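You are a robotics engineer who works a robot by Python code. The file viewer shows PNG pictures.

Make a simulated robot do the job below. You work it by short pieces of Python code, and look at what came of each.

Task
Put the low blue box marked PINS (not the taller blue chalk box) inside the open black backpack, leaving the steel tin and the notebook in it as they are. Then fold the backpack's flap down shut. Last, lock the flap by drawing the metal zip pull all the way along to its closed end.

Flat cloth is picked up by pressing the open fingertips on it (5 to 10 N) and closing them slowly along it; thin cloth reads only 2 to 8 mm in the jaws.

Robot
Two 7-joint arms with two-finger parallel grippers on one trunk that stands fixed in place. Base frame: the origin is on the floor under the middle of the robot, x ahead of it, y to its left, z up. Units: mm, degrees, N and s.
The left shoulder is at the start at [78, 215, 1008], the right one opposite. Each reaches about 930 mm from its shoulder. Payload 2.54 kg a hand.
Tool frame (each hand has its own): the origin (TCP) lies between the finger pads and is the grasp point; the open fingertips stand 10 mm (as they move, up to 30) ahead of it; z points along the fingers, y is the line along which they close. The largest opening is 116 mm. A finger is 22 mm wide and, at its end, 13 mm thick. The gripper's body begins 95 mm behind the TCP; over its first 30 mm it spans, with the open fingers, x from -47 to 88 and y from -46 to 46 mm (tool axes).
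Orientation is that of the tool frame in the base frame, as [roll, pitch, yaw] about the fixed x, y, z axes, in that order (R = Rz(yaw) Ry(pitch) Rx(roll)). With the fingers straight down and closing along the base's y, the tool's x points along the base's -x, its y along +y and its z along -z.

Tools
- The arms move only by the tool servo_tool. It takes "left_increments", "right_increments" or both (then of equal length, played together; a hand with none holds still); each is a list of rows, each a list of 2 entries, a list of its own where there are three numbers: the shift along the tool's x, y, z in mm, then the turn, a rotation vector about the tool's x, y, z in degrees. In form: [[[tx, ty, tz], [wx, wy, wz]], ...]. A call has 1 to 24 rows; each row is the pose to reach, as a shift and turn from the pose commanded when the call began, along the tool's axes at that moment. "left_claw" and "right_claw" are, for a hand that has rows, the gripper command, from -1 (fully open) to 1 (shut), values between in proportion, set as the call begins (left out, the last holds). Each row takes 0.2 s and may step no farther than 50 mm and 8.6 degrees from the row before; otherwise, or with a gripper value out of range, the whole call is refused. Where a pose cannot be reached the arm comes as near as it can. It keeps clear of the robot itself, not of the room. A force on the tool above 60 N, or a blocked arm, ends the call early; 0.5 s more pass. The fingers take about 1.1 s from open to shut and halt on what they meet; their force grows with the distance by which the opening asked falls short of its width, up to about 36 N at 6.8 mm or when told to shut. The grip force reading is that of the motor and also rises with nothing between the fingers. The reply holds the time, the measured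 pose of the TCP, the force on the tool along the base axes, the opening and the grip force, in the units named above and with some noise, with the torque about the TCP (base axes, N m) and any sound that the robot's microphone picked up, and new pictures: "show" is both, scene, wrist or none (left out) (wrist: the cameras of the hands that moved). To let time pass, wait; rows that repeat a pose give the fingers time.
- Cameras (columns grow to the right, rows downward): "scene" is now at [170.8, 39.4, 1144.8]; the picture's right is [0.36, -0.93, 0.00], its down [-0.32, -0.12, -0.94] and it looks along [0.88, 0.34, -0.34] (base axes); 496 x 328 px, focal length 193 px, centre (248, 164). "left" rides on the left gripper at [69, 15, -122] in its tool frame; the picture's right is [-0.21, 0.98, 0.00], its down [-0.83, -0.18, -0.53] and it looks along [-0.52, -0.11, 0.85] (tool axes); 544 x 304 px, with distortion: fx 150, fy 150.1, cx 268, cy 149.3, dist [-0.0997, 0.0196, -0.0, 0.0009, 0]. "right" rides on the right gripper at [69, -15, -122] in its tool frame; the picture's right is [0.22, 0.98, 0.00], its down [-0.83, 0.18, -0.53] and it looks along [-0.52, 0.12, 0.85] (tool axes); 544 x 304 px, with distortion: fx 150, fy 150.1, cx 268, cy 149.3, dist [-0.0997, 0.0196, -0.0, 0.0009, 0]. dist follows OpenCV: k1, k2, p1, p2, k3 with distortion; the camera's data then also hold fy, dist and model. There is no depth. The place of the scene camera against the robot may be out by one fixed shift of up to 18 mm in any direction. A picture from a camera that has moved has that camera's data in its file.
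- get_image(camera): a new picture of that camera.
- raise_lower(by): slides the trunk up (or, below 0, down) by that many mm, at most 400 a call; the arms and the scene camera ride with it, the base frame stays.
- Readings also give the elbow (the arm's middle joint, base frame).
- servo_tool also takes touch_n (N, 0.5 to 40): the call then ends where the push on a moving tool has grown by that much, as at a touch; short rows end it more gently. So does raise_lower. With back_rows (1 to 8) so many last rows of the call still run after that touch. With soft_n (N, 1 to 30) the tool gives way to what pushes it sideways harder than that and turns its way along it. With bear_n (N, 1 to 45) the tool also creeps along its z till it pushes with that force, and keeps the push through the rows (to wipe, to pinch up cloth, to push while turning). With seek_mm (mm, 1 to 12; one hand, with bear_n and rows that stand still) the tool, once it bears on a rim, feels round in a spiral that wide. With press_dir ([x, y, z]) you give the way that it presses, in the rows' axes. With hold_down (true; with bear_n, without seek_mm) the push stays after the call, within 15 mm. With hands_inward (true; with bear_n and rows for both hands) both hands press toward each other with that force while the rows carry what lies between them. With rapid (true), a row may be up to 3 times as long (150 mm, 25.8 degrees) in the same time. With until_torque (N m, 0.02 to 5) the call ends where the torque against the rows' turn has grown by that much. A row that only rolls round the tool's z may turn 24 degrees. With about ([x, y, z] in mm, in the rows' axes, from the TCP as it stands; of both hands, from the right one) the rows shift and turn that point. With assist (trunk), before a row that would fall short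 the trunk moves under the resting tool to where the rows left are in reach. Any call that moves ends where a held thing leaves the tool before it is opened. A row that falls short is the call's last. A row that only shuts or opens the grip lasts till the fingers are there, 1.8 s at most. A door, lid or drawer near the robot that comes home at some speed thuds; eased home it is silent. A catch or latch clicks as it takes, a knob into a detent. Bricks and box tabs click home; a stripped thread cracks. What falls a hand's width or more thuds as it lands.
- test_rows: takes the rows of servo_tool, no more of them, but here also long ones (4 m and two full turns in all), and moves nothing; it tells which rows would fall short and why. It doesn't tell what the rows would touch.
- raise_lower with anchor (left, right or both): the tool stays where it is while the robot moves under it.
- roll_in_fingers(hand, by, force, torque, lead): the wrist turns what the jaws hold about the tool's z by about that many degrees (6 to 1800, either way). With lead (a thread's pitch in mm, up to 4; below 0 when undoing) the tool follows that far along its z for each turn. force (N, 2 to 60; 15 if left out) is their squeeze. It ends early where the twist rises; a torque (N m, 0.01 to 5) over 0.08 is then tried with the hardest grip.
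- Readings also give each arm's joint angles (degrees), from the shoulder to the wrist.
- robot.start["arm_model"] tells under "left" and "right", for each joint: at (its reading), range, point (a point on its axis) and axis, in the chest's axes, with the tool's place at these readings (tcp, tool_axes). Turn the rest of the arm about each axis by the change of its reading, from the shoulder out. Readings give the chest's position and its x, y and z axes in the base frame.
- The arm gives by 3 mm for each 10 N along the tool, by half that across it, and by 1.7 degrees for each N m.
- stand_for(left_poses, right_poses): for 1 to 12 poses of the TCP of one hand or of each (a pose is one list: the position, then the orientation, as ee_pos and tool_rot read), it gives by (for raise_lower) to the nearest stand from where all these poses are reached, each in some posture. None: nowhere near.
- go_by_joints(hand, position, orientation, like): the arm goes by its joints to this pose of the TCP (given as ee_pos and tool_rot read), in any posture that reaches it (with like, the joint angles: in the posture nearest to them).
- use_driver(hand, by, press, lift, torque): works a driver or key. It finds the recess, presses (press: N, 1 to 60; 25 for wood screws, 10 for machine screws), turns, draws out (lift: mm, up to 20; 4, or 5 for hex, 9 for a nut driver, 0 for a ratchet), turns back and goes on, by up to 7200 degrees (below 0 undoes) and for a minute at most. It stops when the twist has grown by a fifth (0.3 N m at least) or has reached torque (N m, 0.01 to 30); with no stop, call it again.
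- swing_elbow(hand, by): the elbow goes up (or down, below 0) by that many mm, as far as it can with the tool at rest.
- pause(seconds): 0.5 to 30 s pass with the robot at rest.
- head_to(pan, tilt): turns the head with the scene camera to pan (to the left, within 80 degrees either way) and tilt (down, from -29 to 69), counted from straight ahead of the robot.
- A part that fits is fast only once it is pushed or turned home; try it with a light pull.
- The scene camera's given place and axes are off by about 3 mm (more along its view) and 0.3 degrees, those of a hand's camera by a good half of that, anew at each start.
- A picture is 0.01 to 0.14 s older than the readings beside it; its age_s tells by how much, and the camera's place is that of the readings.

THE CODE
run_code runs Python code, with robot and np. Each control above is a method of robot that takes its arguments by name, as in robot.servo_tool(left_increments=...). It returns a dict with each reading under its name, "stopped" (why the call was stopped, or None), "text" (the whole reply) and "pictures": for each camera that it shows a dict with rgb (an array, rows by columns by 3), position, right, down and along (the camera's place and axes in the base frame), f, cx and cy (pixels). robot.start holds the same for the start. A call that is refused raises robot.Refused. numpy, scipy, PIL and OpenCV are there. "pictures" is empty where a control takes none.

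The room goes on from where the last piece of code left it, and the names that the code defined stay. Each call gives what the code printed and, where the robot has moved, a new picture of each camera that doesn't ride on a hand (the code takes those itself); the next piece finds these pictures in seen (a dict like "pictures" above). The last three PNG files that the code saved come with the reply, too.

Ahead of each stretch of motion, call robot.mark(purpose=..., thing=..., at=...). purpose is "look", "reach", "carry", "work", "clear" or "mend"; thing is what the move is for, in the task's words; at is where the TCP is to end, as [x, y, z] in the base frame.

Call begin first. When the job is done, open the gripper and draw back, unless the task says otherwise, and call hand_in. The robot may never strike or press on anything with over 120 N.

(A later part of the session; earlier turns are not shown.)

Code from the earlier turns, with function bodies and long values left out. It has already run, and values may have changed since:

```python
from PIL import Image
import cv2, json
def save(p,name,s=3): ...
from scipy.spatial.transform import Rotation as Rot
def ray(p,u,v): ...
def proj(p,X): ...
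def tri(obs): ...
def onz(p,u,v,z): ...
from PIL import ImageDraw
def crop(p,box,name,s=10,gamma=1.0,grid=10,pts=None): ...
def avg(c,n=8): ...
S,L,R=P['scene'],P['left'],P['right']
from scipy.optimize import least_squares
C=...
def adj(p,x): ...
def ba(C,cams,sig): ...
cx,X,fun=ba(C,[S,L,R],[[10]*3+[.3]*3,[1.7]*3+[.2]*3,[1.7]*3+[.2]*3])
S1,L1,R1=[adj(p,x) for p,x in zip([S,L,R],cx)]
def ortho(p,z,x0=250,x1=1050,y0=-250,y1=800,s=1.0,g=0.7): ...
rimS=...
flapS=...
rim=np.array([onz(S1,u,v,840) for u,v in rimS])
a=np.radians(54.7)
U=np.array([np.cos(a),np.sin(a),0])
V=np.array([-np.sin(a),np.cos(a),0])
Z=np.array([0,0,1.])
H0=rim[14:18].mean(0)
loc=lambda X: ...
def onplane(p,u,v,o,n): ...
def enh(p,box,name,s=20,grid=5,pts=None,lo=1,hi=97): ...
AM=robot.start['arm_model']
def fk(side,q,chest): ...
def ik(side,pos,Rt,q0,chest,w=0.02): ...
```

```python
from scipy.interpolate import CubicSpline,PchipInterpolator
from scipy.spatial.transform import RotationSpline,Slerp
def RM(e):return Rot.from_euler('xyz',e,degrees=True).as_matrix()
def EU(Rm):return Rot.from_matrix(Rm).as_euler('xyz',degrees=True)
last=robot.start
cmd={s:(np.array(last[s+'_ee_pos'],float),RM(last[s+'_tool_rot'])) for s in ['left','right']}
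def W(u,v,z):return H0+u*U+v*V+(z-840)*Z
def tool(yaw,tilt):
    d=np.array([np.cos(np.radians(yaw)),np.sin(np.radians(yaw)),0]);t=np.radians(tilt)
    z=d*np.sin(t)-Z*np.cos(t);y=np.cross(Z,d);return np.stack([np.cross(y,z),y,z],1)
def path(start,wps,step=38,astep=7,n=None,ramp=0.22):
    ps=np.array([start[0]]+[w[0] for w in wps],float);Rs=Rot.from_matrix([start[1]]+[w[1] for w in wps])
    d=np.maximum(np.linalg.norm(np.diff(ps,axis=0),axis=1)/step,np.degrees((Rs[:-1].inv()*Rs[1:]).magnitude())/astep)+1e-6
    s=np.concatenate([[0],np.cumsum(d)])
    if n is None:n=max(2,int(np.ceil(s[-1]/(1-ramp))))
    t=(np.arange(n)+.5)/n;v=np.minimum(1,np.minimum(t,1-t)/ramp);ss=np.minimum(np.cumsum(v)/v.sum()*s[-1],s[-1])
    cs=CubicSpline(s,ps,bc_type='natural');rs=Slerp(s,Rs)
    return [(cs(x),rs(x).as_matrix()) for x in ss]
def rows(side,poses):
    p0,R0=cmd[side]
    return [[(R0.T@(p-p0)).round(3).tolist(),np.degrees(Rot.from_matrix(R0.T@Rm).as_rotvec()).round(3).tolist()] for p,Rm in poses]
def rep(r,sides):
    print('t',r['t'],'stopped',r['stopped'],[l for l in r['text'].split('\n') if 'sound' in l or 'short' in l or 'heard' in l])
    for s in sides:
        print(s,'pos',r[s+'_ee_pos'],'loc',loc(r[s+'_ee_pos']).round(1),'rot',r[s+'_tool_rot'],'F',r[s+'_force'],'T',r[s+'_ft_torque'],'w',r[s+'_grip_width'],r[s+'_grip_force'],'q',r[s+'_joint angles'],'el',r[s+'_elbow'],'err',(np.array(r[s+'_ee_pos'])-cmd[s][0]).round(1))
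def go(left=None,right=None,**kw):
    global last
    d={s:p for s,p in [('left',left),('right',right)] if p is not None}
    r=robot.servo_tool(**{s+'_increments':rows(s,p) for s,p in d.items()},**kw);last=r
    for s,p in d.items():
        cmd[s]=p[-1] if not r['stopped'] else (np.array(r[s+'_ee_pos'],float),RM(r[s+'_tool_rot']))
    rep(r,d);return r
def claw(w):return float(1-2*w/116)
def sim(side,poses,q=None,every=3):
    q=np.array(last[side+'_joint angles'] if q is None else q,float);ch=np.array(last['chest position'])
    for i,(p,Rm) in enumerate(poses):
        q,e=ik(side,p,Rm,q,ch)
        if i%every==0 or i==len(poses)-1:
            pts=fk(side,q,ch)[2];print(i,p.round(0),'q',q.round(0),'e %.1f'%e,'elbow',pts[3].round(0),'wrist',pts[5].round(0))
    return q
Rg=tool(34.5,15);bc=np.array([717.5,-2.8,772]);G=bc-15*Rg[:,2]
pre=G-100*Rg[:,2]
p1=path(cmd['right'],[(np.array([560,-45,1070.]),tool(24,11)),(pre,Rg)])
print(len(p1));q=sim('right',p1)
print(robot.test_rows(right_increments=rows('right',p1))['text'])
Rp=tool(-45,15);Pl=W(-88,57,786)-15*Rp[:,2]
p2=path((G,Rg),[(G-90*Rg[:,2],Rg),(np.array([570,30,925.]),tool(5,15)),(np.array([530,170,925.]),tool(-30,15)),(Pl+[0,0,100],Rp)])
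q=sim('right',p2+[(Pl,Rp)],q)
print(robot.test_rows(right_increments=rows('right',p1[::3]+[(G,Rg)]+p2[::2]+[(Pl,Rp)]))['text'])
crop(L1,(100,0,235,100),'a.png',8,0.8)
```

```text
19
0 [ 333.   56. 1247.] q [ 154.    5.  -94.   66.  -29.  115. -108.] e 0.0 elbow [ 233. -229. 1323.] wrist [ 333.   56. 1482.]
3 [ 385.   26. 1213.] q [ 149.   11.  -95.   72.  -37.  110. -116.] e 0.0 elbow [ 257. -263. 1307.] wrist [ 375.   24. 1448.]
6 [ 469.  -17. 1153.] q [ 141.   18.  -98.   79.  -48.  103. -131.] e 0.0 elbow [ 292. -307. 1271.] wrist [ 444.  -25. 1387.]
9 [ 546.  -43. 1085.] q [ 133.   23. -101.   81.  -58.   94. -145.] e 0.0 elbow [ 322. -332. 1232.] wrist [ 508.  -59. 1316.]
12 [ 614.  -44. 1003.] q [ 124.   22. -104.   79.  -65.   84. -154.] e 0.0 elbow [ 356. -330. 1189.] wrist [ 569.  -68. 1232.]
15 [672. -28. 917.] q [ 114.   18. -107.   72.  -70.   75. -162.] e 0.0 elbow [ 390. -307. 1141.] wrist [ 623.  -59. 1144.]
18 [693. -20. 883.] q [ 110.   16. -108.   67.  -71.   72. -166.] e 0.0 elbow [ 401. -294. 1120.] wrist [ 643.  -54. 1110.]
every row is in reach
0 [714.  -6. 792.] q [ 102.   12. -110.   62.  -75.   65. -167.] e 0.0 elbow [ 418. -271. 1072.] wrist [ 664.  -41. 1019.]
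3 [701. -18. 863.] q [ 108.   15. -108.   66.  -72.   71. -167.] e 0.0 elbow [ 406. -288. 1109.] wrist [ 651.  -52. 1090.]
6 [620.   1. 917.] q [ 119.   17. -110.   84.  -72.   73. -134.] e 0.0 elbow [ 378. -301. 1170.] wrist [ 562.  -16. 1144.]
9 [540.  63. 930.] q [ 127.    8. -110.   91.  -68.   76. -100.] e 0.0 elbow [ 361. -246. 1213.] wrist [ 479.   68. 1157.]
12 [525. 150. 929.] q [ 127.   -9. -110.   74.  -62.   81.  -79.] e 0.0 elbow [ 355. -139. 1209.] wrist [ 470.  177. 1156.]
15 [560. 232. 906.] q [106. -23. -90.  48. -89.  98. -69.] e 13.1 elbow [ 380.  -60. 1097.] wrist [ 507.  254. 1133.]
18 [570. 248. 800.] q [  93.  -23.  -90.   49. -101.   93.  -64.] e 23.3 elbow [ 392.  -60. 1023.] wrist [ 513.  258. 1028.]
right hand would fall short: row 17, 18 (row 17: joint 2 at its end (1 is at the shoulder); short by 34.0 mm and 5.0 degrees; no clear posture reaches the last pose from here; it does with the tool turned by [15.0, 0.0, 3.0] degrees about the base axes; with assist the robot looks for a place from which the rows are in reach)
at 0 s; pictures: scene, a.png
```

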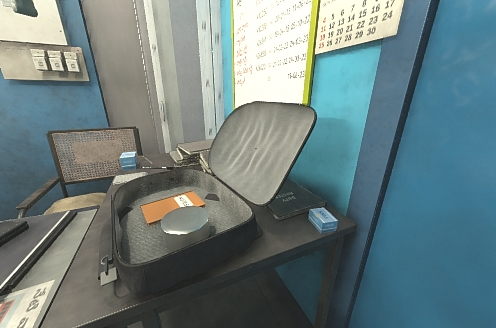

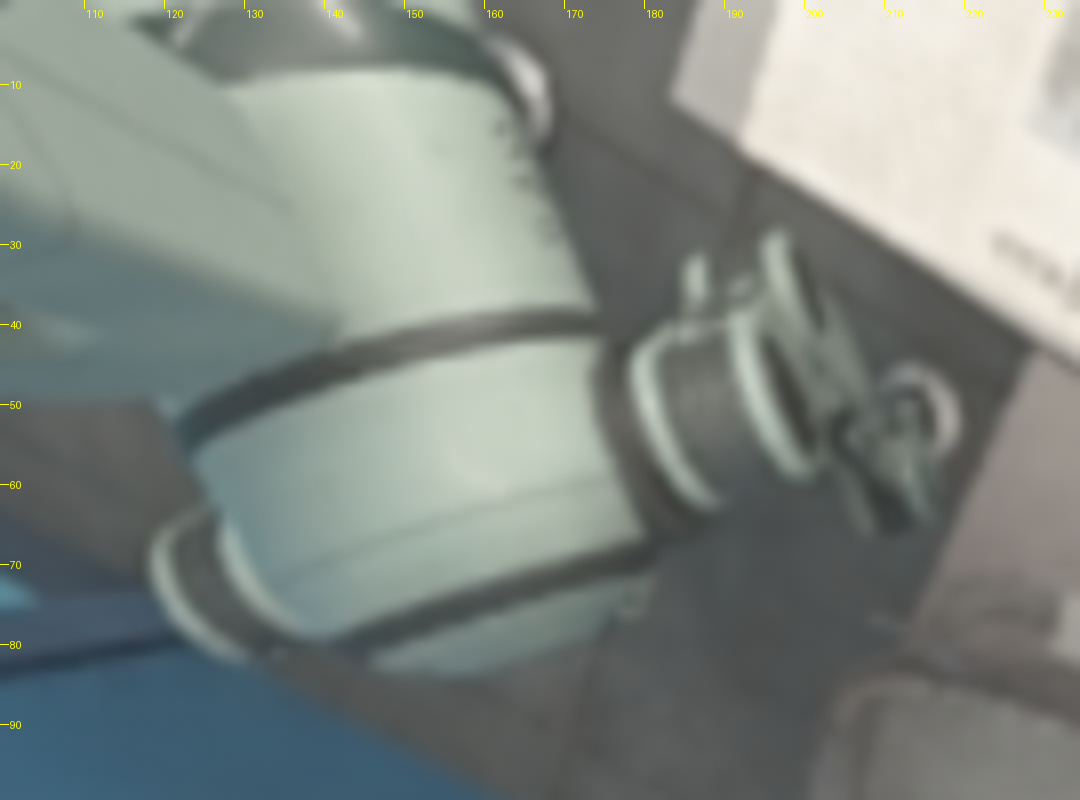

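```python
def plane_view(p,o,ea,eb,a0,a1,b0,b1,s=5,st=10,g=0.8,stretch=False):
    A,B=np.meshgrid(np.arange(a0,a1,1/s),np.arange(b1,b0,-1/s))
    uv=proj(p,o+A.reshape(-1,1)*ea+B.reshape(-1,1)*eb).astype(np.float32).reshape(*A.shape,2)
    a=cv2.remap((255*(np.asarray(p['rgb'])/255.)**g).astype(np.float32),uv[...,0],uv[...,1],cv2.INTER_CUBIC)
    if stretch:
        l,h=np.percentile(a,1),np.percentile(a,97);a=(a-l)/(h-l)*255
    im=Image.fromarray(np.clip(a,0,255).astype(np.uint8));d=ImageDraw.Draw(im)
    for x in range(int(np.ceil(a0/st)*st),int(a1),st):
        d.text(((x-a0)*s-8,2),str(x),fill='yellow')
        for y in range(int(np.ceil(b0/st)*st),int(b1),st):
            u,v=(x-a0)*s,(b1-y)*s; d.line([u-2,v,u+2,v],fill='red');d.line([u,v-2,u,v+2],fill='red');d.text((2,v-5),str(y),fill='yellow')
    return im
p0,R0=cmd['right']
plane_view(R,p0+11*R0[:,0],R0[:,1],R0[:,2],-110,110,-100,40).save('a.png')
```

```text
at 0 s; pictures: a.png
```

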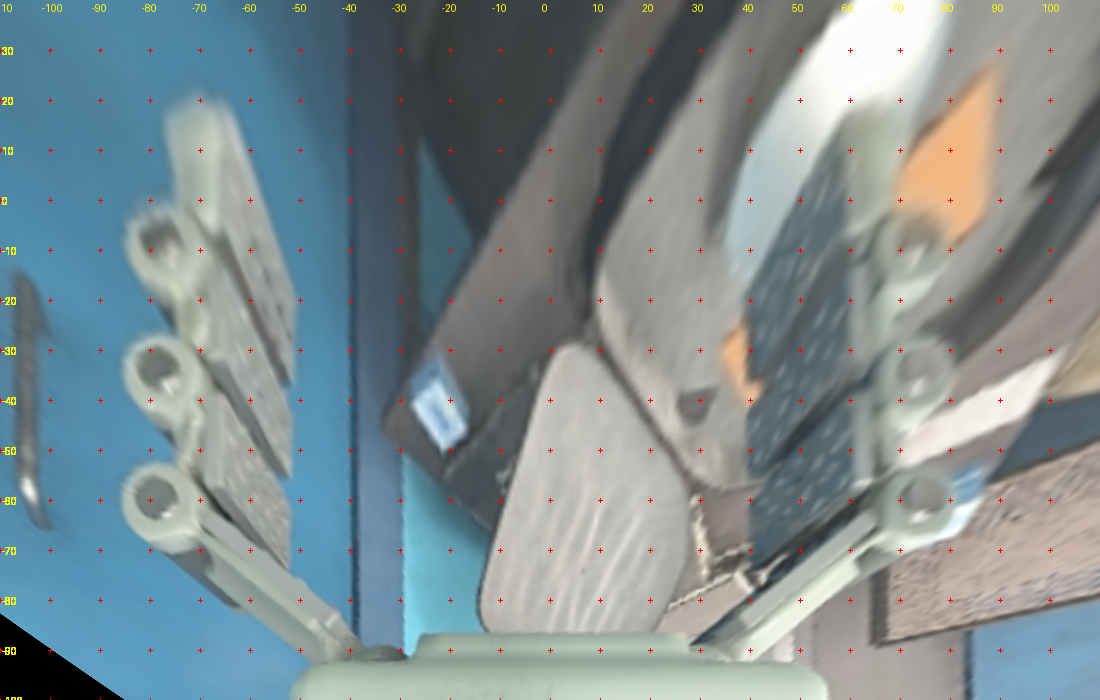

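```python
def wall_clear(u,v):
    r=42;u0,v0=-163+r,7+r
    du,dv=np.minimum(u-u0,0),np.minimum(v-v0,0)
    return r-np.hypot(du,dv)
def clear(u,v,yaw,tilt=15):
    a=np.radians(yaw-54.7);d=np.array([np.cos(a),np.sin(a)]);n=np.array([-d[1],d[0]]);c=np.array([u,v]);tt=np.tan(np.radians(tilt))
    box=[c+d*i+n*j for i in np.linspace(-36,36,9) for j in np.linspace(-25,25,5)]
    f=lambda h:[c+d*i+n*j for i in np.linspace(-12-h*tt,12,5) for j in (-47,-36,36,47)]
    A=np.array(box+f(30));B=np.array(box+f(58))
    return min((np.hypot(A[:,0]+41.5,A[:,1]-156.4)-62).min(),wall_clear(B[:,0],B[:,1]).min())
for yaw in range(-45,100,10):
    best=max((clear(u,v,yaw),u,v) for u in range(-130,-60,3) for v in range(35,95,3))
    Rp=tool(yaw,15);Pl=W(best[1],best[2],786)-15*Rp[:,2]
    qq,e=ik('right',Pl,Rp,np.array([100,-15,-100,60,-85,85,-90.]),np.array(last['chest position']))
    print(yaw,np.round(best,1),Pl.round(0),qq.round(0),round(e,1))
```

```text
-45 [  10.9 -103.    59. ] [559. 237. 800.] [  93.  -23.  -90.   50. -101.   95.  -63.] 14.2
-35 [  12. -103.   56.] [561. 235. 800.] [  93.  -23.  -90.   50. -102.   94.  -72.] 6.8
-25 [   9.1 -100.    56. ] [563. 237. 800.] [  93.  -23.  -90.   51. -102.   92.  -82.] 1.5
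-15 [   6.6 -100.    56. ] [562. 236. 800.] [ 100.  -22. -102.   54.  -88.   83.  -89.] 0.0
-5 [   5. -103.   56.] [561. 233. 800.] [ 100.  -19. -101.   59.  -89.   81.  -97.] 0.0
5 [   5. -103.   56.] [561. 232. 800.] [ 100.  -16. -100.   62.  -90.   79. -106.] 0.0
15 [   5.3 -103.    59. ] [558. 233. 800.] [ 100.  -15. -100.   65.  -90.   77. -115.] 0.0
25 [   5.2 -103.    59. ] [558. 233. 800.] [  99.  -13.  -99.   66.  -90.   75. -125.] 0.0
35 [   5. -109.   62.] [553. 229. 800.] [  98.  -10.  -98.   69.  -90.   74. -135.] 0.0
45 [   5.7 -115.    71. ] [543. 229. 800.] [  98.   -9.  -97.   72.  -89.   73. -144.] 0.0
55 [   9. -115.   71.] [543. 228. 800.] [  96.   -8.  -95.   71.  -88.   73. -155.] 0.0
65 [   7.7 -112.    68. ] [548. 229. 800.] [  95.   -7.  -94.   69.  -87.   73. -168.] 0.0
75 [   7.4 -112.    68. ] [548. 228. 800.] [  94.   -6.  -92.   73.  -90.   73. -172.] 18.5
85 [   6.5 -109.    68. ] [551. 231. 800.] [  97.   -4.  -97.   78.  -90.   67. -172.] 45.8
95 [   6.1 -103.    68. ] [555. 236. 800.] [ 102.   -4. -103.   83.  -90.   59. -172.] 72.9
at 0 s; pictures: none, as the robot has not moved
```

```python
Rg=tool(34.5,14);G=bc-15*Rg[:,2];pre=G-90*Rg[:,2]
p1=path(cmd['right'],[(np.array([560,-40,1070.]),tool(24,11)),(pre,Rg)])
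robot.mark(purpose='reach',thing='low blue box marked PINS',at=G.round(0).tolist())
r=go(right=p1,right_claw=claw(80))
R2=avg('right');save(R2,'a.png');S2=adj(avg('scene'),cx[0]);save(S2,'b.png')
ortho(R2,787,640,800,-90,90,5,1).save('c.png')
```

```text
t 4.3 stopped None []
right pos [694.1, -15.5, 872.8] loc [-230.6 -193.2   32.8] rot [179.8, 14.2, -145.5] F [-0.1, 0.6, 0.4] T [0.02, -0.01, -0.03] w 80.2 0.0 q [108.5, 15.0, -106.7, 65.9, -72.2, 73.3, -166.2] el [403.3, -288.1, 1110.6] err [-2.5  1.7 -1.1]
at 4 s; pictures: scene, a.png, b.png, c.png
```

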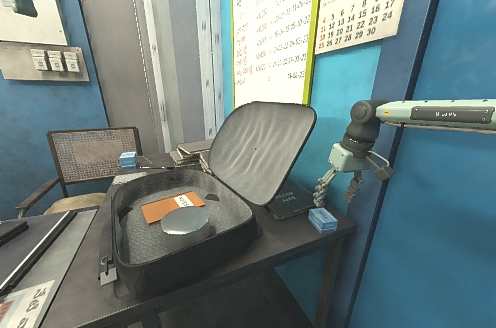

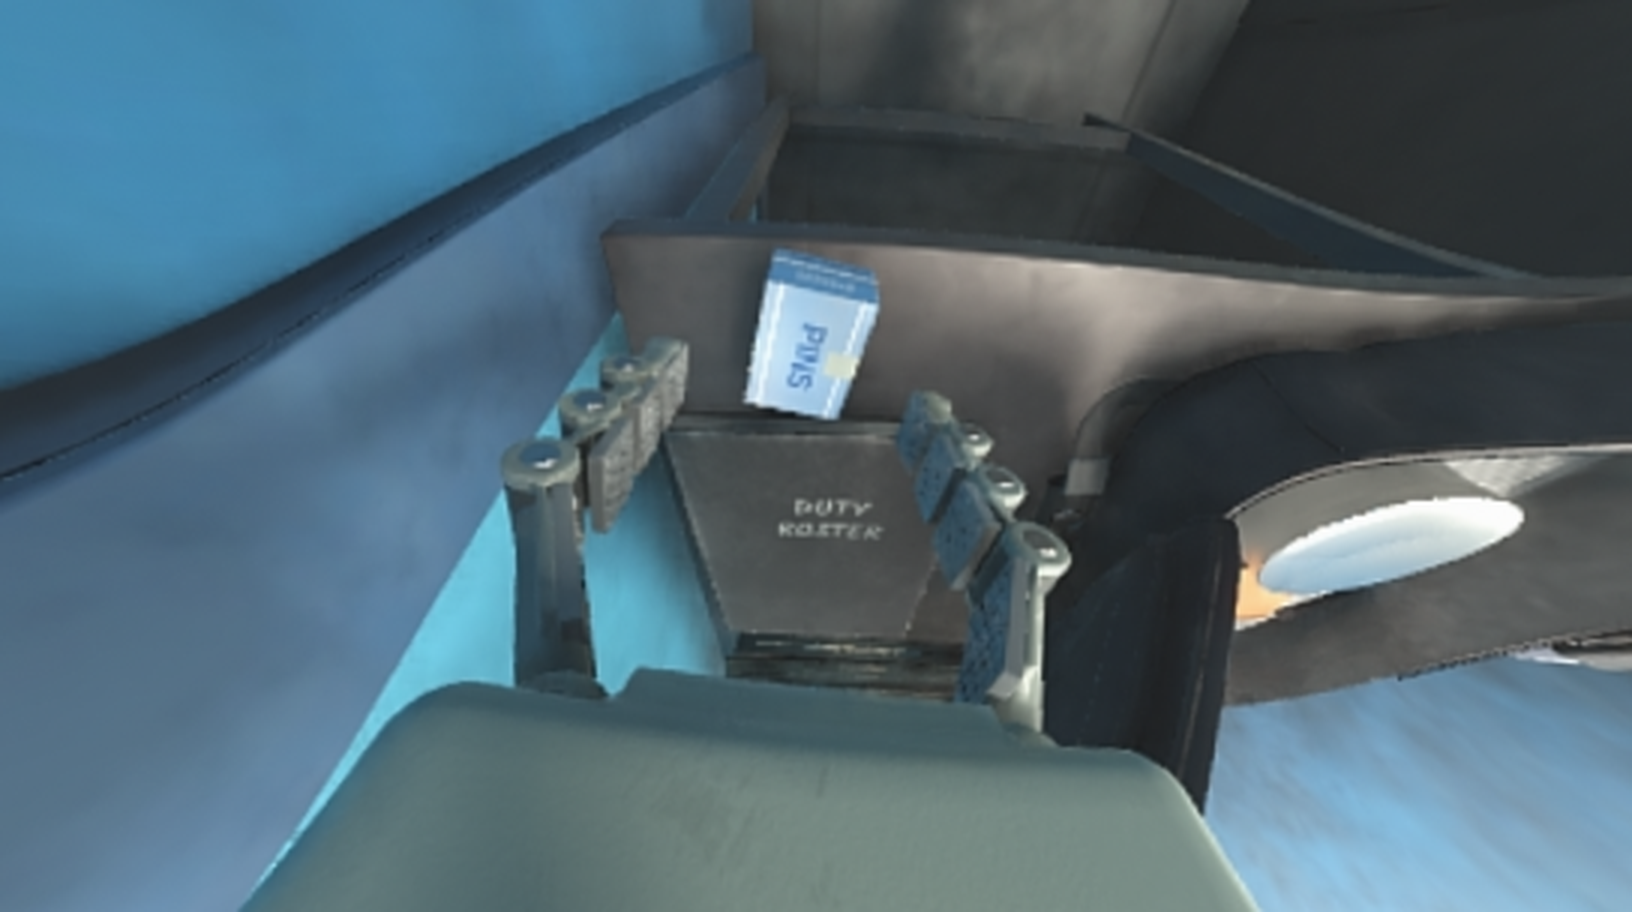

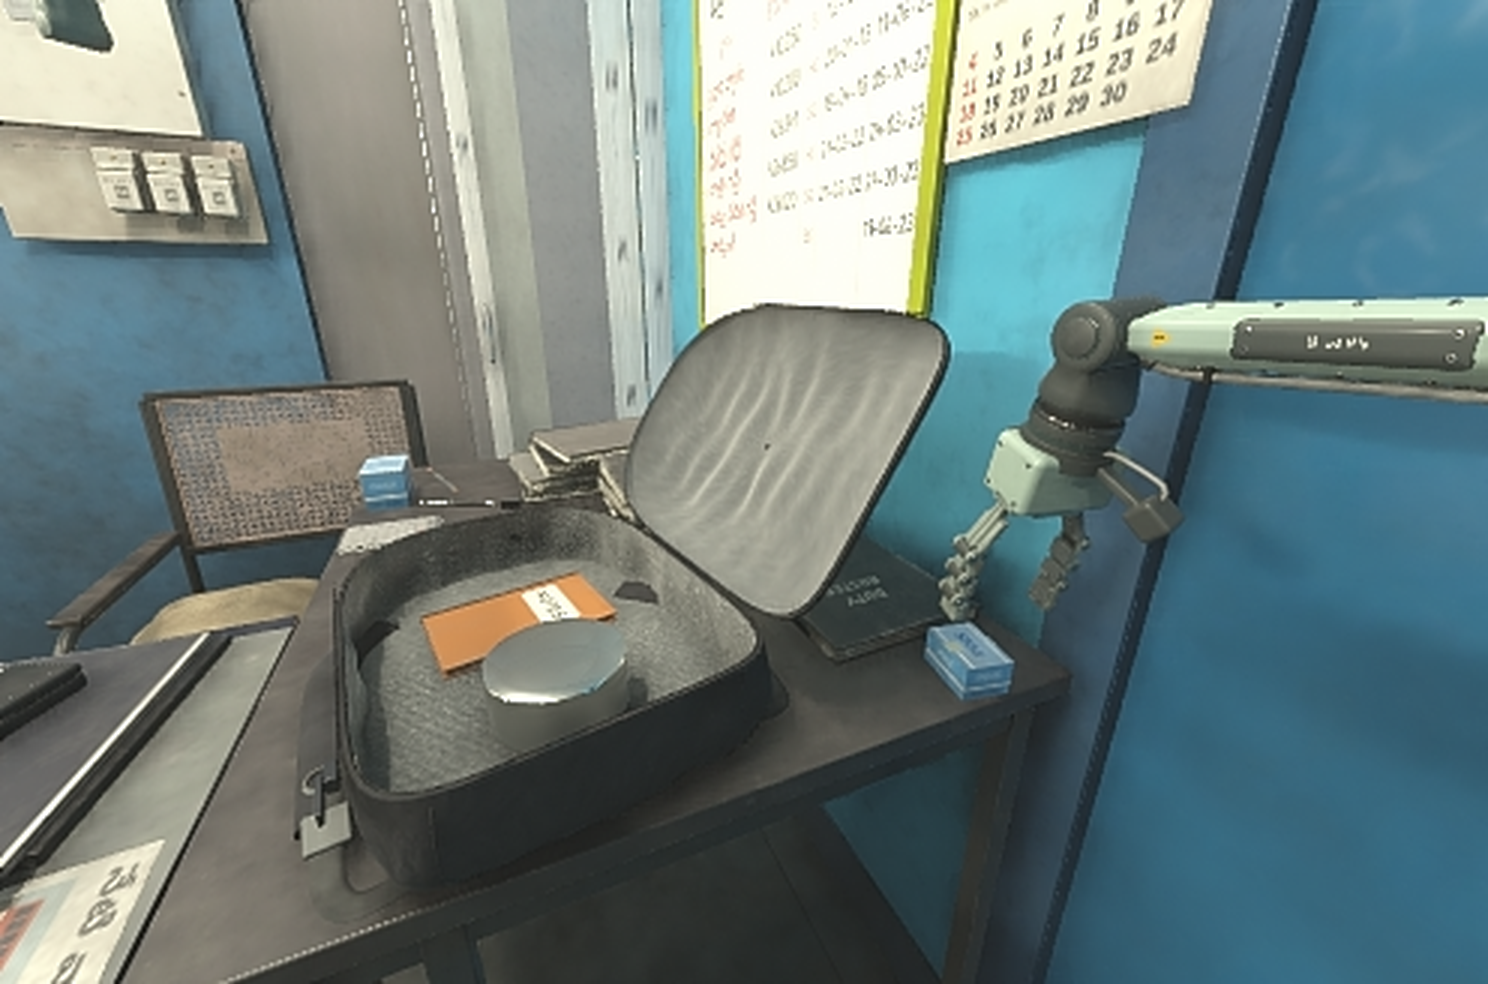

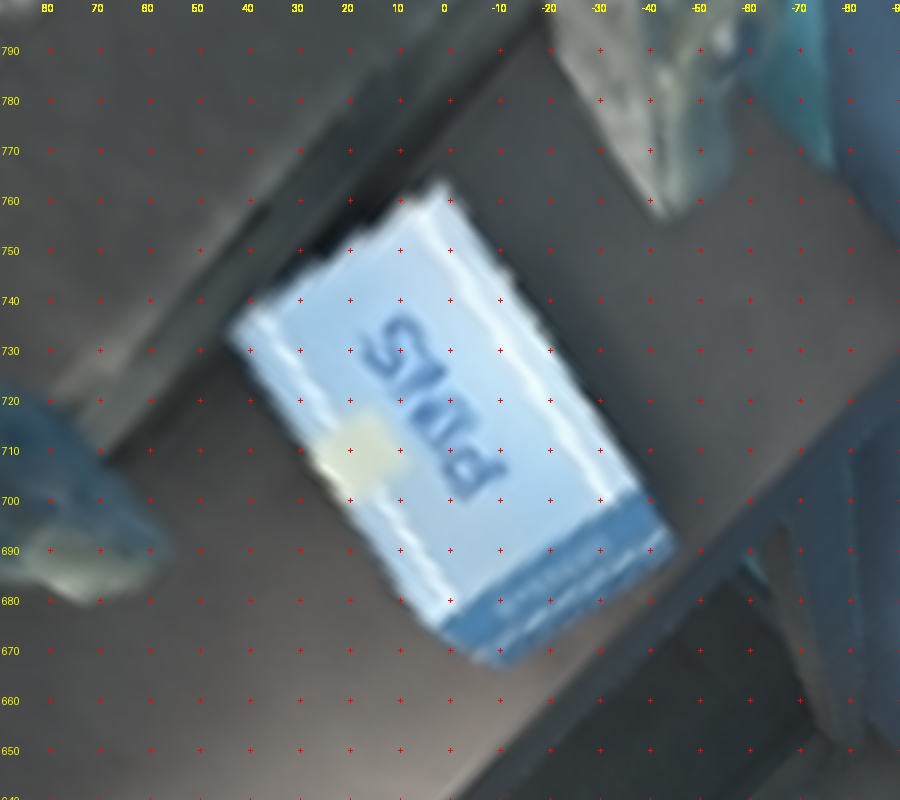

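```python
def pose(s,n=6):
    rs=[robot.get_image(camera=s) for i in range(n)]
    if s+'_ee_pos' not in rs[0]: rs=[last]
    return np.mean([r[s+'_ee_pos'] for r in rs],0),Rot.from_euler('xyz',[r[s+'_tool_rot'] for r in rs],degrees=True).mean().as_matrix()
print(robot.get_image(camera='right').keys())
pr,Rr=pose('right');print(pr,EU(Rr),last['chest position'],S2['position'],S1['position'])
print(Rr.T@(R2['position']-pr))
plane_view(R2,pr+11*Rr[:,0],Rr[:,1],Rr[:,2],-110,110,-100,40).save('a.png')
tips=[pr+Rr@[x,y,z] for x in (-11,11) for y in (-40,40) for z in (0,25)]
crop(S2,(300,150,380,220),'b.png',14,0.8,10,proj(S2,tips))
crop(R2,(320,100,544,304),'c.png',6,0.45,10)
```

```text
dict_keys(['stopped', 'text', 'taken', 'pictures'])
[694.1 -15.5 872.8] [ 179.8   14.2 -145.5] [48.0, -0.5, 1009.4] [ 175.57   30.75 1126.21] [ 175.57   30.75 1125.91]
[  69.61  -16.23 -121.34]
at 4 s; pictures: a.png, b.png, c.png
```

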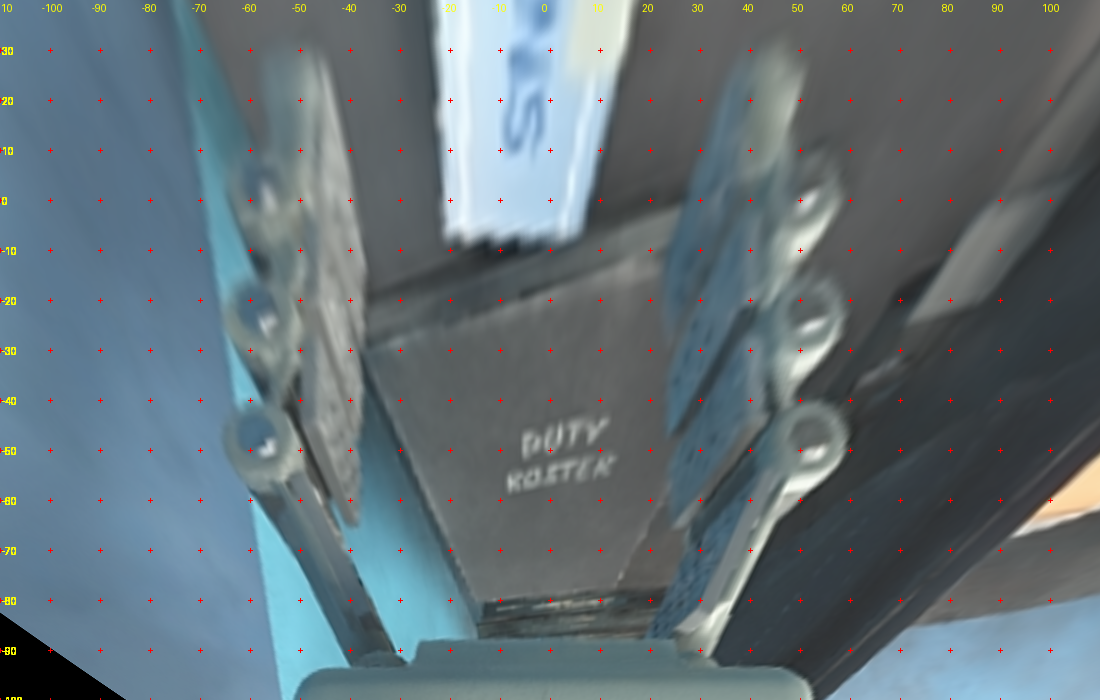

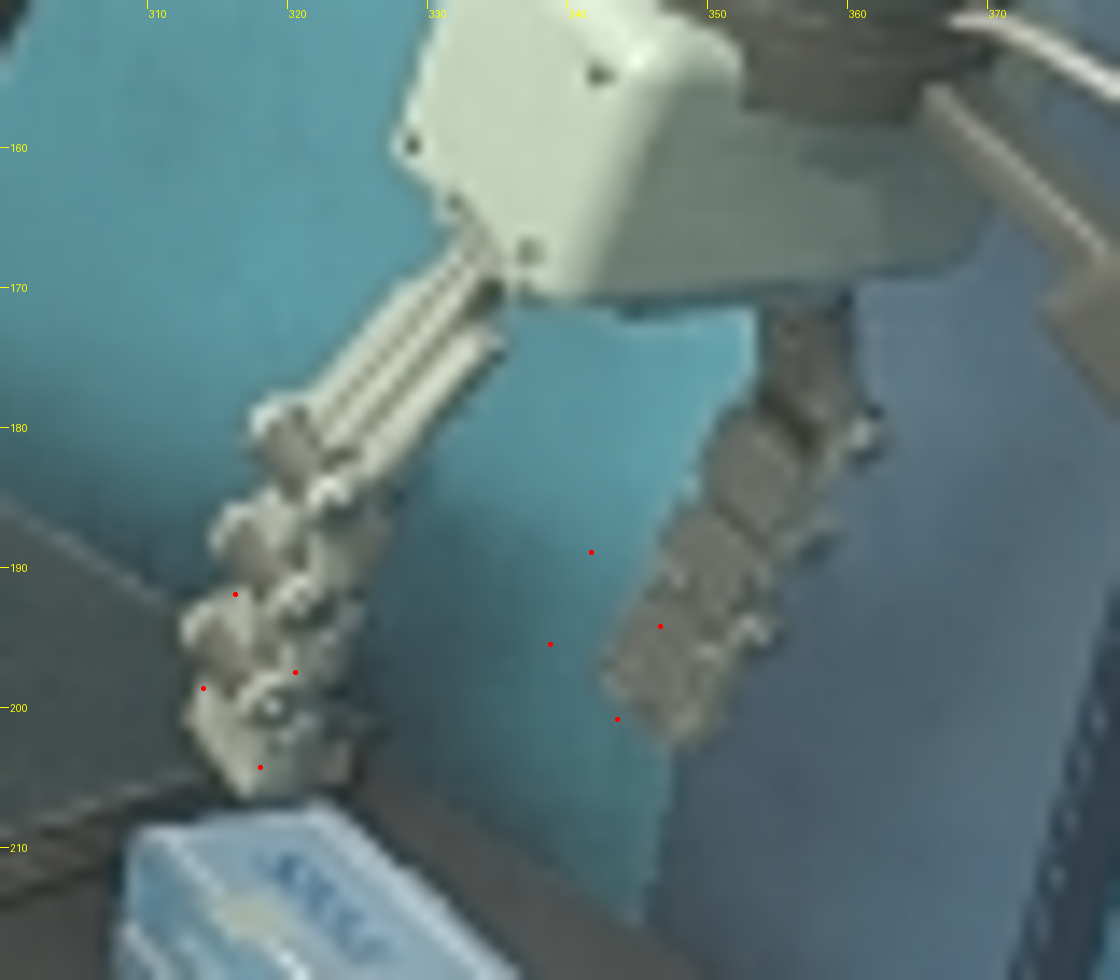

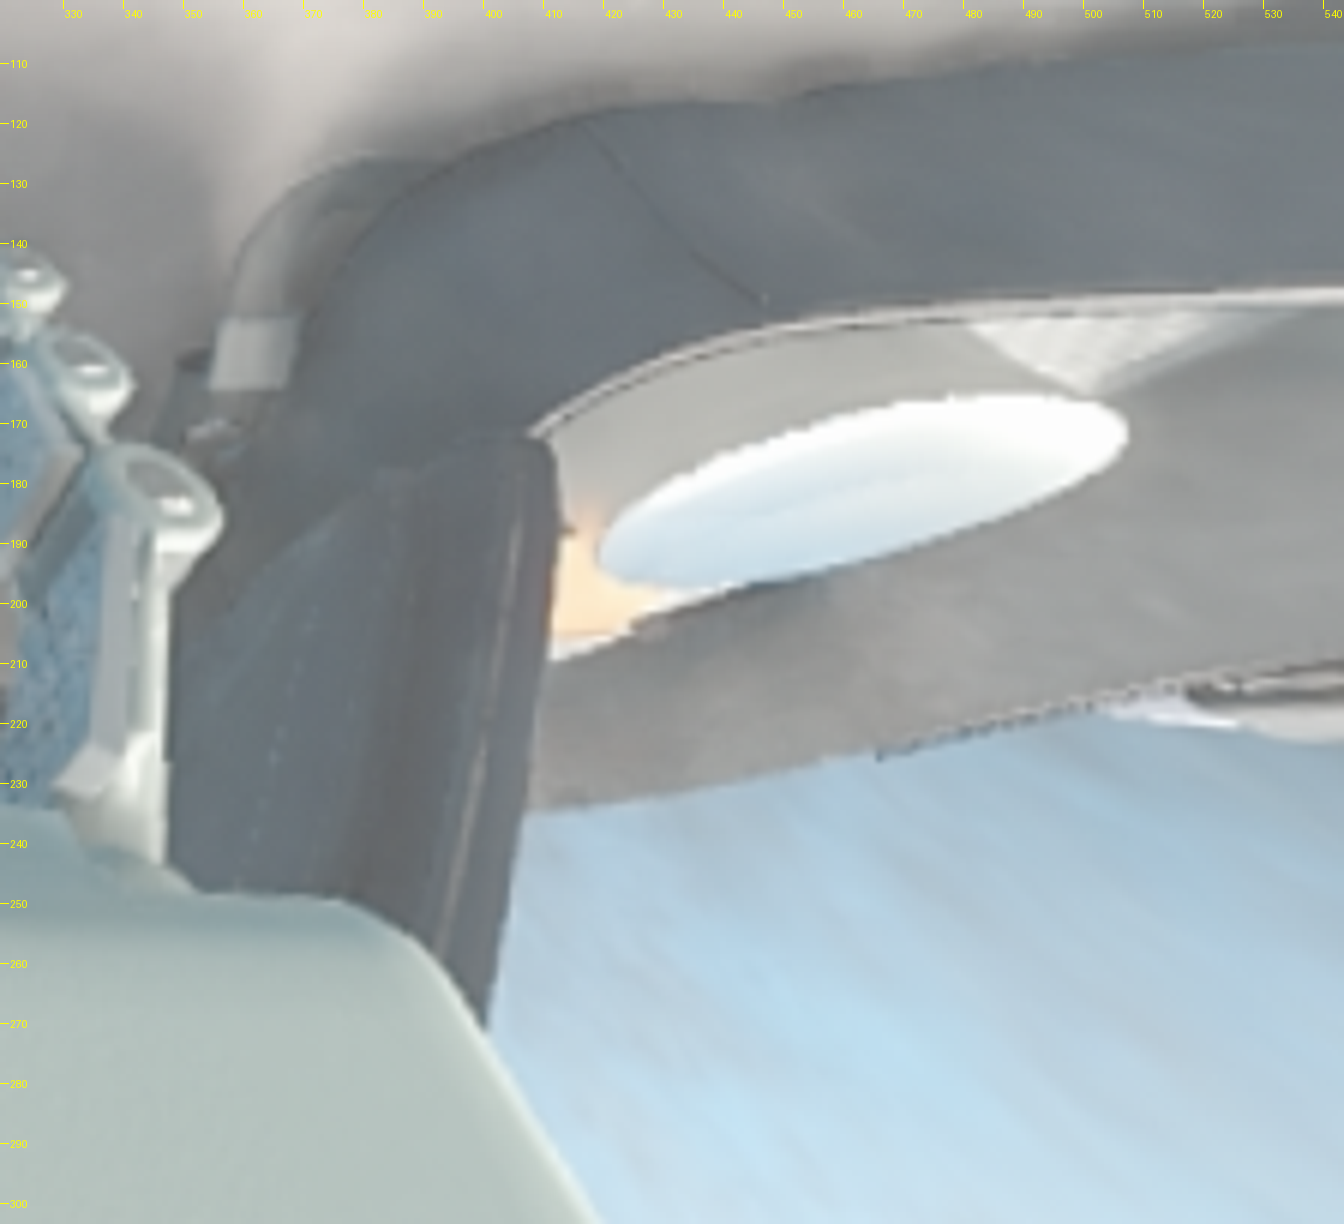

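```python
def two(p,b1,b2,name,s=9,g=0.8):
    crop(p,b1,'t1.jpg',s,g,5);crop(p,b2,'t2.jpg',s,g,5);a,b=Image.open('t1.jpg'),Image.open('t2.jpg')
    im=Image.new('RGB',(a.width+b.width,max(a.height,b.height)));im.paste(a,(0,0));im.paste(b,(a.width,0));im.save(name)
two(R,(115,105,215,200),(305,130,395,225),'a.png',8)
two(L,(135,130,225,225),(320,105,420,200),'b.png',8)
two(R2,(160,70,300,185),(290,120,375,205),'c.png',7)
```

```text
at 4 s; pictures: a.png, b.png, c.png
```

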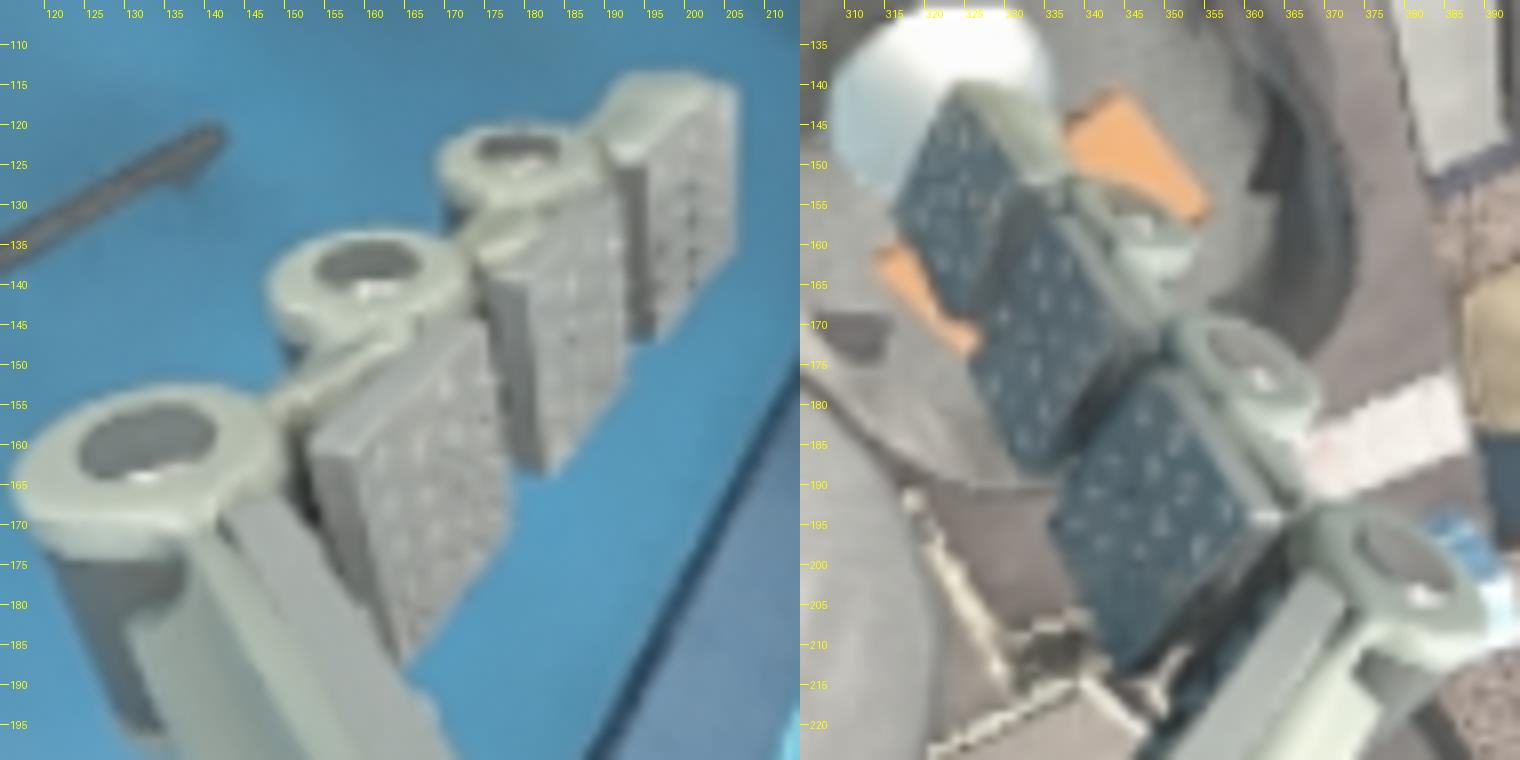

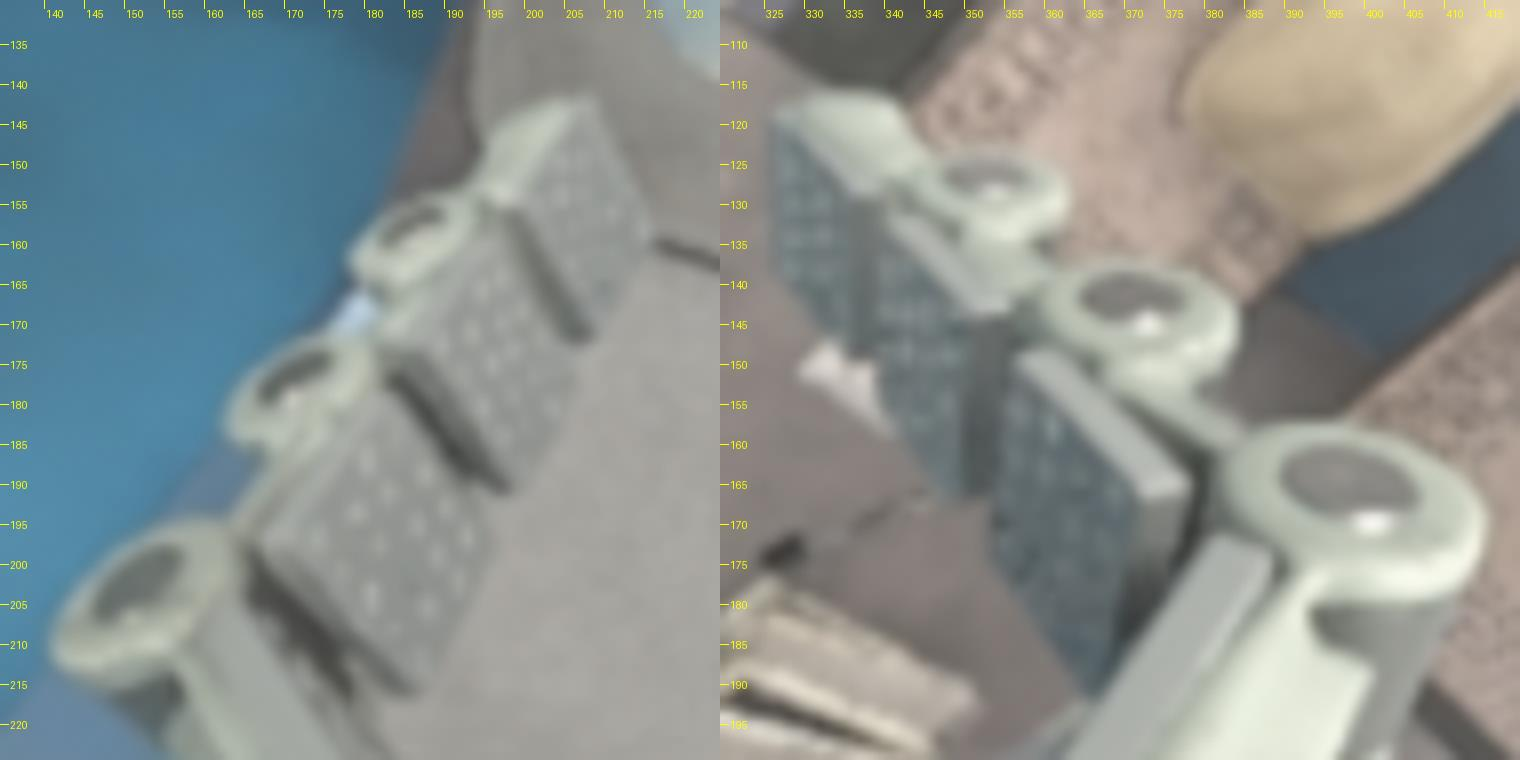

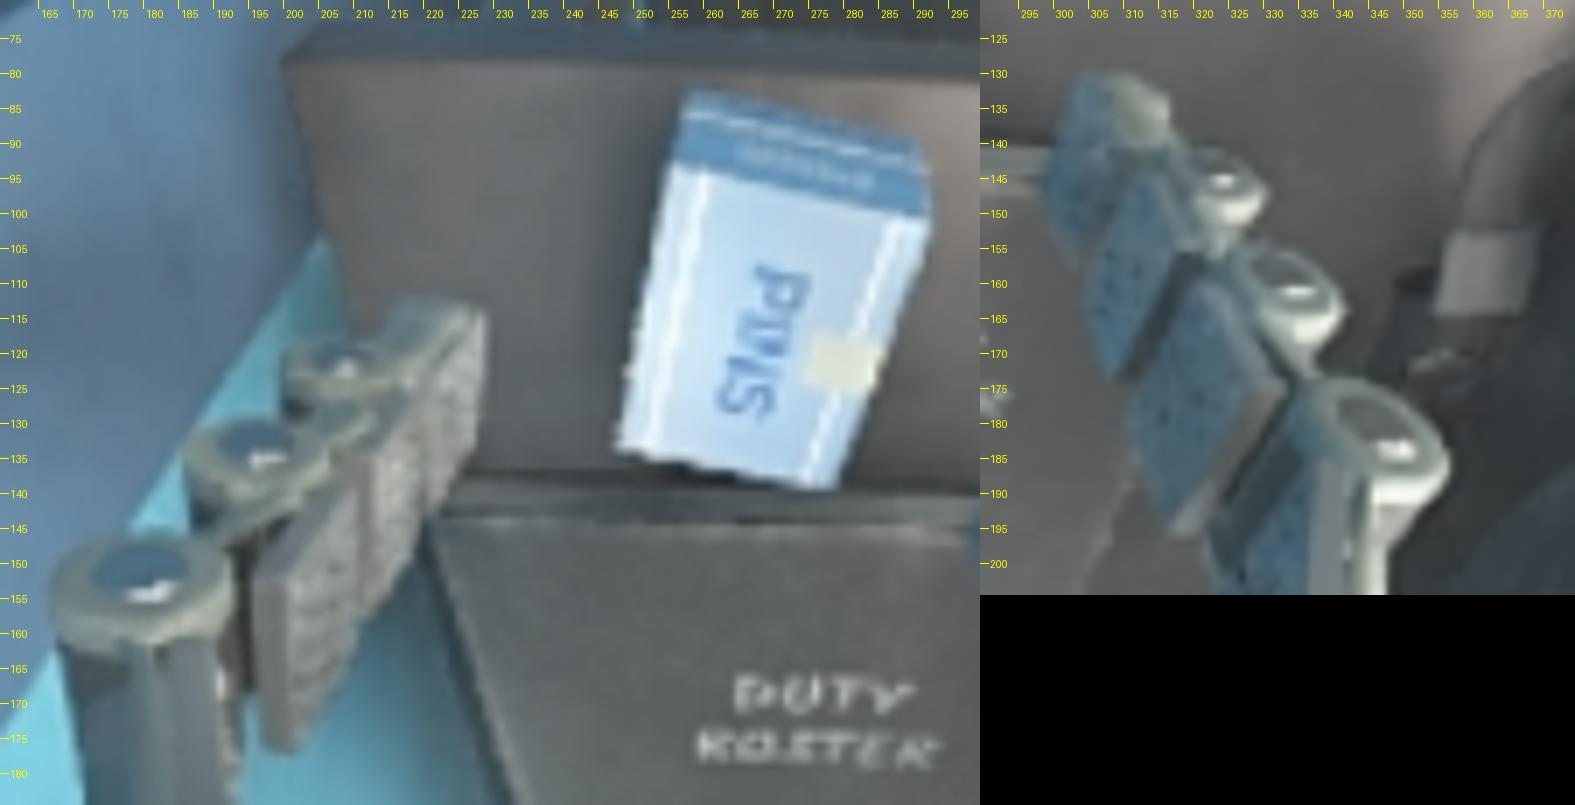

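```python
def adjc(p,x):
    q=dict(p);B=np.stack([p['right'],p['down'],p['along']],1);B2=B@Rot.from_rotvec(np.radians(x[3:6])).as_matrix()
    q['position']=p['position']+B@x[:3];q['right'],q['down'],q['along']=B2.T;q['cx']=p['cx']-.5;q['cy']=p['cy']-.5
    return q
S['n']='scene';L['n']='left';R['n']='right';R2['n']='right'
S2=avg('scene');S2['n']='scene'
def toolcam(p,side,pos):
    R0=RM(robot.start[side+'_tool_rot']);q=dict(p);q['position']=np.array(pos,float)
    for k in ['right','down','along']:q[k]=R0.T@p[k]
    return q
TL,TR=toolcam(L,'left',[69,15,-122]),toolcam(R,'right',[69,-15,-122])
for s,p in [('left',L),('right',R)]:print(RM(robot.start[s+'_tool_rot']).T@(p['position']-robot.start[s+'_ee_pos']))
F=[(TR,11,-58,0,206.8,115),(TR,-11,-58,0,206.7,136),(TR,11,-58,1,180.5,139.5),(TR,-11,-58,1,183.3,164.3),(TR,11,-58,2,158.5,161.5),(TR,-11,-58,2,165,188.5),
(TR,11,58,0,323.7,140),(TR,-11,58,0,316,156.5),(TR,11,58,1,344,170.5),(TR,-11,58,1,332,188),(TR,11,58,2,360.5,194),(TR,-11,58,2,343,213.5),
(TL,11,-58,0,208.5,141.5),(TL,-11,-58,0,216.7,159),(TL,11,-58,1,186.5,174),(TL,-11,-58,1,199,191),(TL,11,-58,2,169,198),(TL,-11,-58,2,187,216),
(TL,11,58,0,326,119),(TL,-11,58,0,325.7,138.5),(TL,11,58,1,352,144),(TL,-11,58,1,349,167),(TL,11,58,2,372.5,166.5),(TL,-11,58,2,366,191.5)]
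for k,uv in {'b2':(255.3,93),'b1':(293,101.3),'b4':(279,139.7),'b3':(247,133.8),'b1b':(291,89.7),'tablecorner':(199.5,78)}.items():
    if len(C[k])==2:C[k].append((R2,*uv))
C['b2b']=[(S,335.3,230.3),(R2,257.7,82)]
C['tip']=[(S,106,272.5),(L,208,76.5),(R,346.5,99)];C['slider']=[(S,109.5,258),(L,217.5,82),(R,349.3,106.5)]
C['trackend']=[(S,111,194.3),(R2,465.5,225.5)]
KN=[(S2,pr+Rr@[-11,-40,22],342,197),(S2,pr+Rr@[11,-40,22],347.7,203)]
def ba2(C):
    names=list(C);X0=np.concatenate([tri(C[n])[0] for n in names]);sig=np.array([10]*3+[.3]*3+([2]*3+[.25]*3)*2)
    ix={'scene':0,'left':6,'right':12}
    def f(x):
        A=lambda p:adjc(p,x[ix[p['n']]:ix[p['n']]+6])
        r=[x[:18]/sig,[(x[21])/3,(x[22]-1)/.1]]
        for p,a,b,k,u,v in F:r.append((proj(A(p),[a*x[22]+x[21],b,x[18+k]])[0]-[u,v])/.8)
        for p,Xk,u,v in KN:r.append((proj(A(p),Xk)[0]-[u,v])/.8)
        for j,n in enumerate(names):
            for p,u,v in C[n]:r.append((proj(A(p),x[23+3*j:26+3*j])[0]-[u,v])/.5)
        return np.concatenate(r)
    s=least_squares(f,np.concatenate([np.zeros(18),[10,-35,-60,0,1],X0]),loss='soft_l1')
    return {k:s.x[i:i+6] for k,i in ix.items()},{n:s.x[23+3*j:26+3*j].round(1) for j,n in enumerate(names)},s
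cal,X,s=ba2(C);print(cal,s.x[18:23]);print(s.fun.round(1));[print(k,v,loc(v)) for k,v in X.items()]
def look(c,n=8):
    p=avg(c,n);p['n']=c;q=adjc(p,cal[c]);q['raw']=p;return q
```

```text
[  66.27   15.54 -122.05]
[  71.77  -15.83 -121.1 ]
{'scene': array([ 3.39, 10.1 , 11.22, -0.16,  0.01, -0.32]), 'left': array([ 1.08,  0.25,  0.59,  0.25, -0.1 , -0.01]), 'right': array([ 1.56,  1.93, -0.02, -0.14,  0.25, -0.07])} [  5.92 -40.58 -63.91   0.87   0.92]
[ 0.3  1.   1.1 -0.5  0.  -1.1  0.5  0.1  0.3  1.  -0.4 -0.   0.8  1.  -0.  -0.5  1.  -0.3  0.3 -0.8 -2.2  0.  -2.3 -1.8 -0.3  0.6 -0.6 -0.2  1.1
  0.4  0.6 -0.3  0.7 -0.9  0.5 -1.   0.2 -0.9 -0.1  0.8 -1.   0.5  0.6  0.5 -1.   0.4 -1.3 -1.1  0.4 -1.4  0.3  0.8  1.9 -0.1  0.1  1.7  1.5 -1.6
  2.3 -1.6 -0.9 -0.5 -0.1  0.9 -1.  -0.1 -0.   1.5 -0.4  0.1 -1.5 -0.6 -0.4  0.  -0.   0.7 -0.3 -0.5 -0.  -0.1  0.  -0.6 -0.5  0.3  0.1 -0.  -0.1
 -1.7 -0.2  1.  -0.3  1.4 -0.6  2.1  0.8  1.1 -0.   0.1  0.   1.7  0.5 -1.4 -0.1  0.1 -0.   0.1  0.5  0.1 -0.1 -0.9  0.6  1.1  0.6  0.4 -1.8 -0.2
  0.3  0.5 -0.2 -0.4  0.2  0.2 -0.5 -0.9  0.2 -0.1  0.3 -0.3 -0.   0.  -0.  -0.3  1.2  0.6 -0.1 -0.3  0.2  0.   0.4  0.  -0.   0.  -0.1 -0.2 -0.
  0.2  0.  -0.2 -0.2  0.  -0.5 -0.   0.   0.   0.2  0.2  0.1  0.2  0.  -0.1  0.1 -0.  -0.1 -0.3  0.2  0.  -0.1 -0.5  0.2  0.4 -0.  -0.3  0.  -0.3]
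dot [808.2 250.1 948.6] [  52.11 -132.87  108.6 ]
plate [353.  414.  773.3] [-77.17 333.35 -66.7 ]
ring [377.9 453.9 779.5] [-30.21 336.08 -60.5 ]
n1 [507.6 469.  778.6] [ 57.06 238.96 -61.4 ]
n2 [568.  567.  780.4] [171.94 246.29 -59.6 ]
n3 [721.4 471.8 778.9] [182.89  66.08 -61.1 ]
n4 [655.6 373.3 779.6] [ 64.48  62.87 -60.4 ]
tablecorner [761.2 -99.  755. ] [-259.96 -296.24  -85.  ]
patch [716.8 385.9 772.1] [110.12  20.2  -67.9 ]
b1 [671.4   5.3 794.9] [-226.73 -162.68  -45.1 ]
b2 [699.8 -35.8 794.8] [-243.86 -209.61  -45.2 ]
b3 [760.2   3.2 793.8] [-177.13 -236.37  -46.2 ]
b4 [728.6  44.8 795.7] [-161.44 -186.54  -44.3 ]
b1b [671.7   5.3 759.6] [-226.56 -162.92  -80.4 ]
b2b [700.4 -35.7 759.1] [-243.44 -210.04  -80.9 ]
tip [319.7 344.7 848.5] [-152.97  320.48    8.5 ]
slider [342.8 369.  848.2] [-119.79  315.67    8.2 ]
trackend [506.8 595.6 848.6] [159.92 312.77   8.6 ]
at 4 s; pictures: none, as the robot has not moved
```

```python
cmd['right']=(pr+[0.3,-0.3,0.3],cmd['right'][1])
Rg=tool(34.4,14);bc=np.array([715.3,4.5,778]);G=bc-14*Rg[:,2]
r=go(right=path(cmd['right'],[(G-45*Rg[:,2],Rg),(G,Rg)],n=6))
r=go(right=[cmd['right']],right_claw=claw(42))
R3=look('right');save(R3,'a.png')
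```

```text
t 5.9 stopped None []
right pos [712.6, 2.9, 790.4] loc [-204.9 -197.7  -49.6] rot [179.8, 14.2, -145.5] F [-0.6, 0.5, -0.8] T [-0.01, -0.02, 0.02] w 80.2 0.0 q [101.4, 10.4, -109.9, 60.2, -74.2, 66.7, -167.3] el [420.0, -259.3, 1068.5] err [ 0.1  0.3 -1.2]
t 7.6 stopped None []
right pos [712.7, 2.7, 790.7] loc [-205.  -197.9  -49.3] rot [179.7, 14.1, -145.6] F [-0.2, 0.3, 0.2] T [-0.01, 0.04, 0.01] w 50.0 35.4 q [101.4, 10.4, -109.9, 60.2, -74.1, 66.7, -167.4] el [420.0, -259.3, 1068.5] err [ 0.2  0.1 -0.9]
at 8 s; pictures: scene, a.png
```

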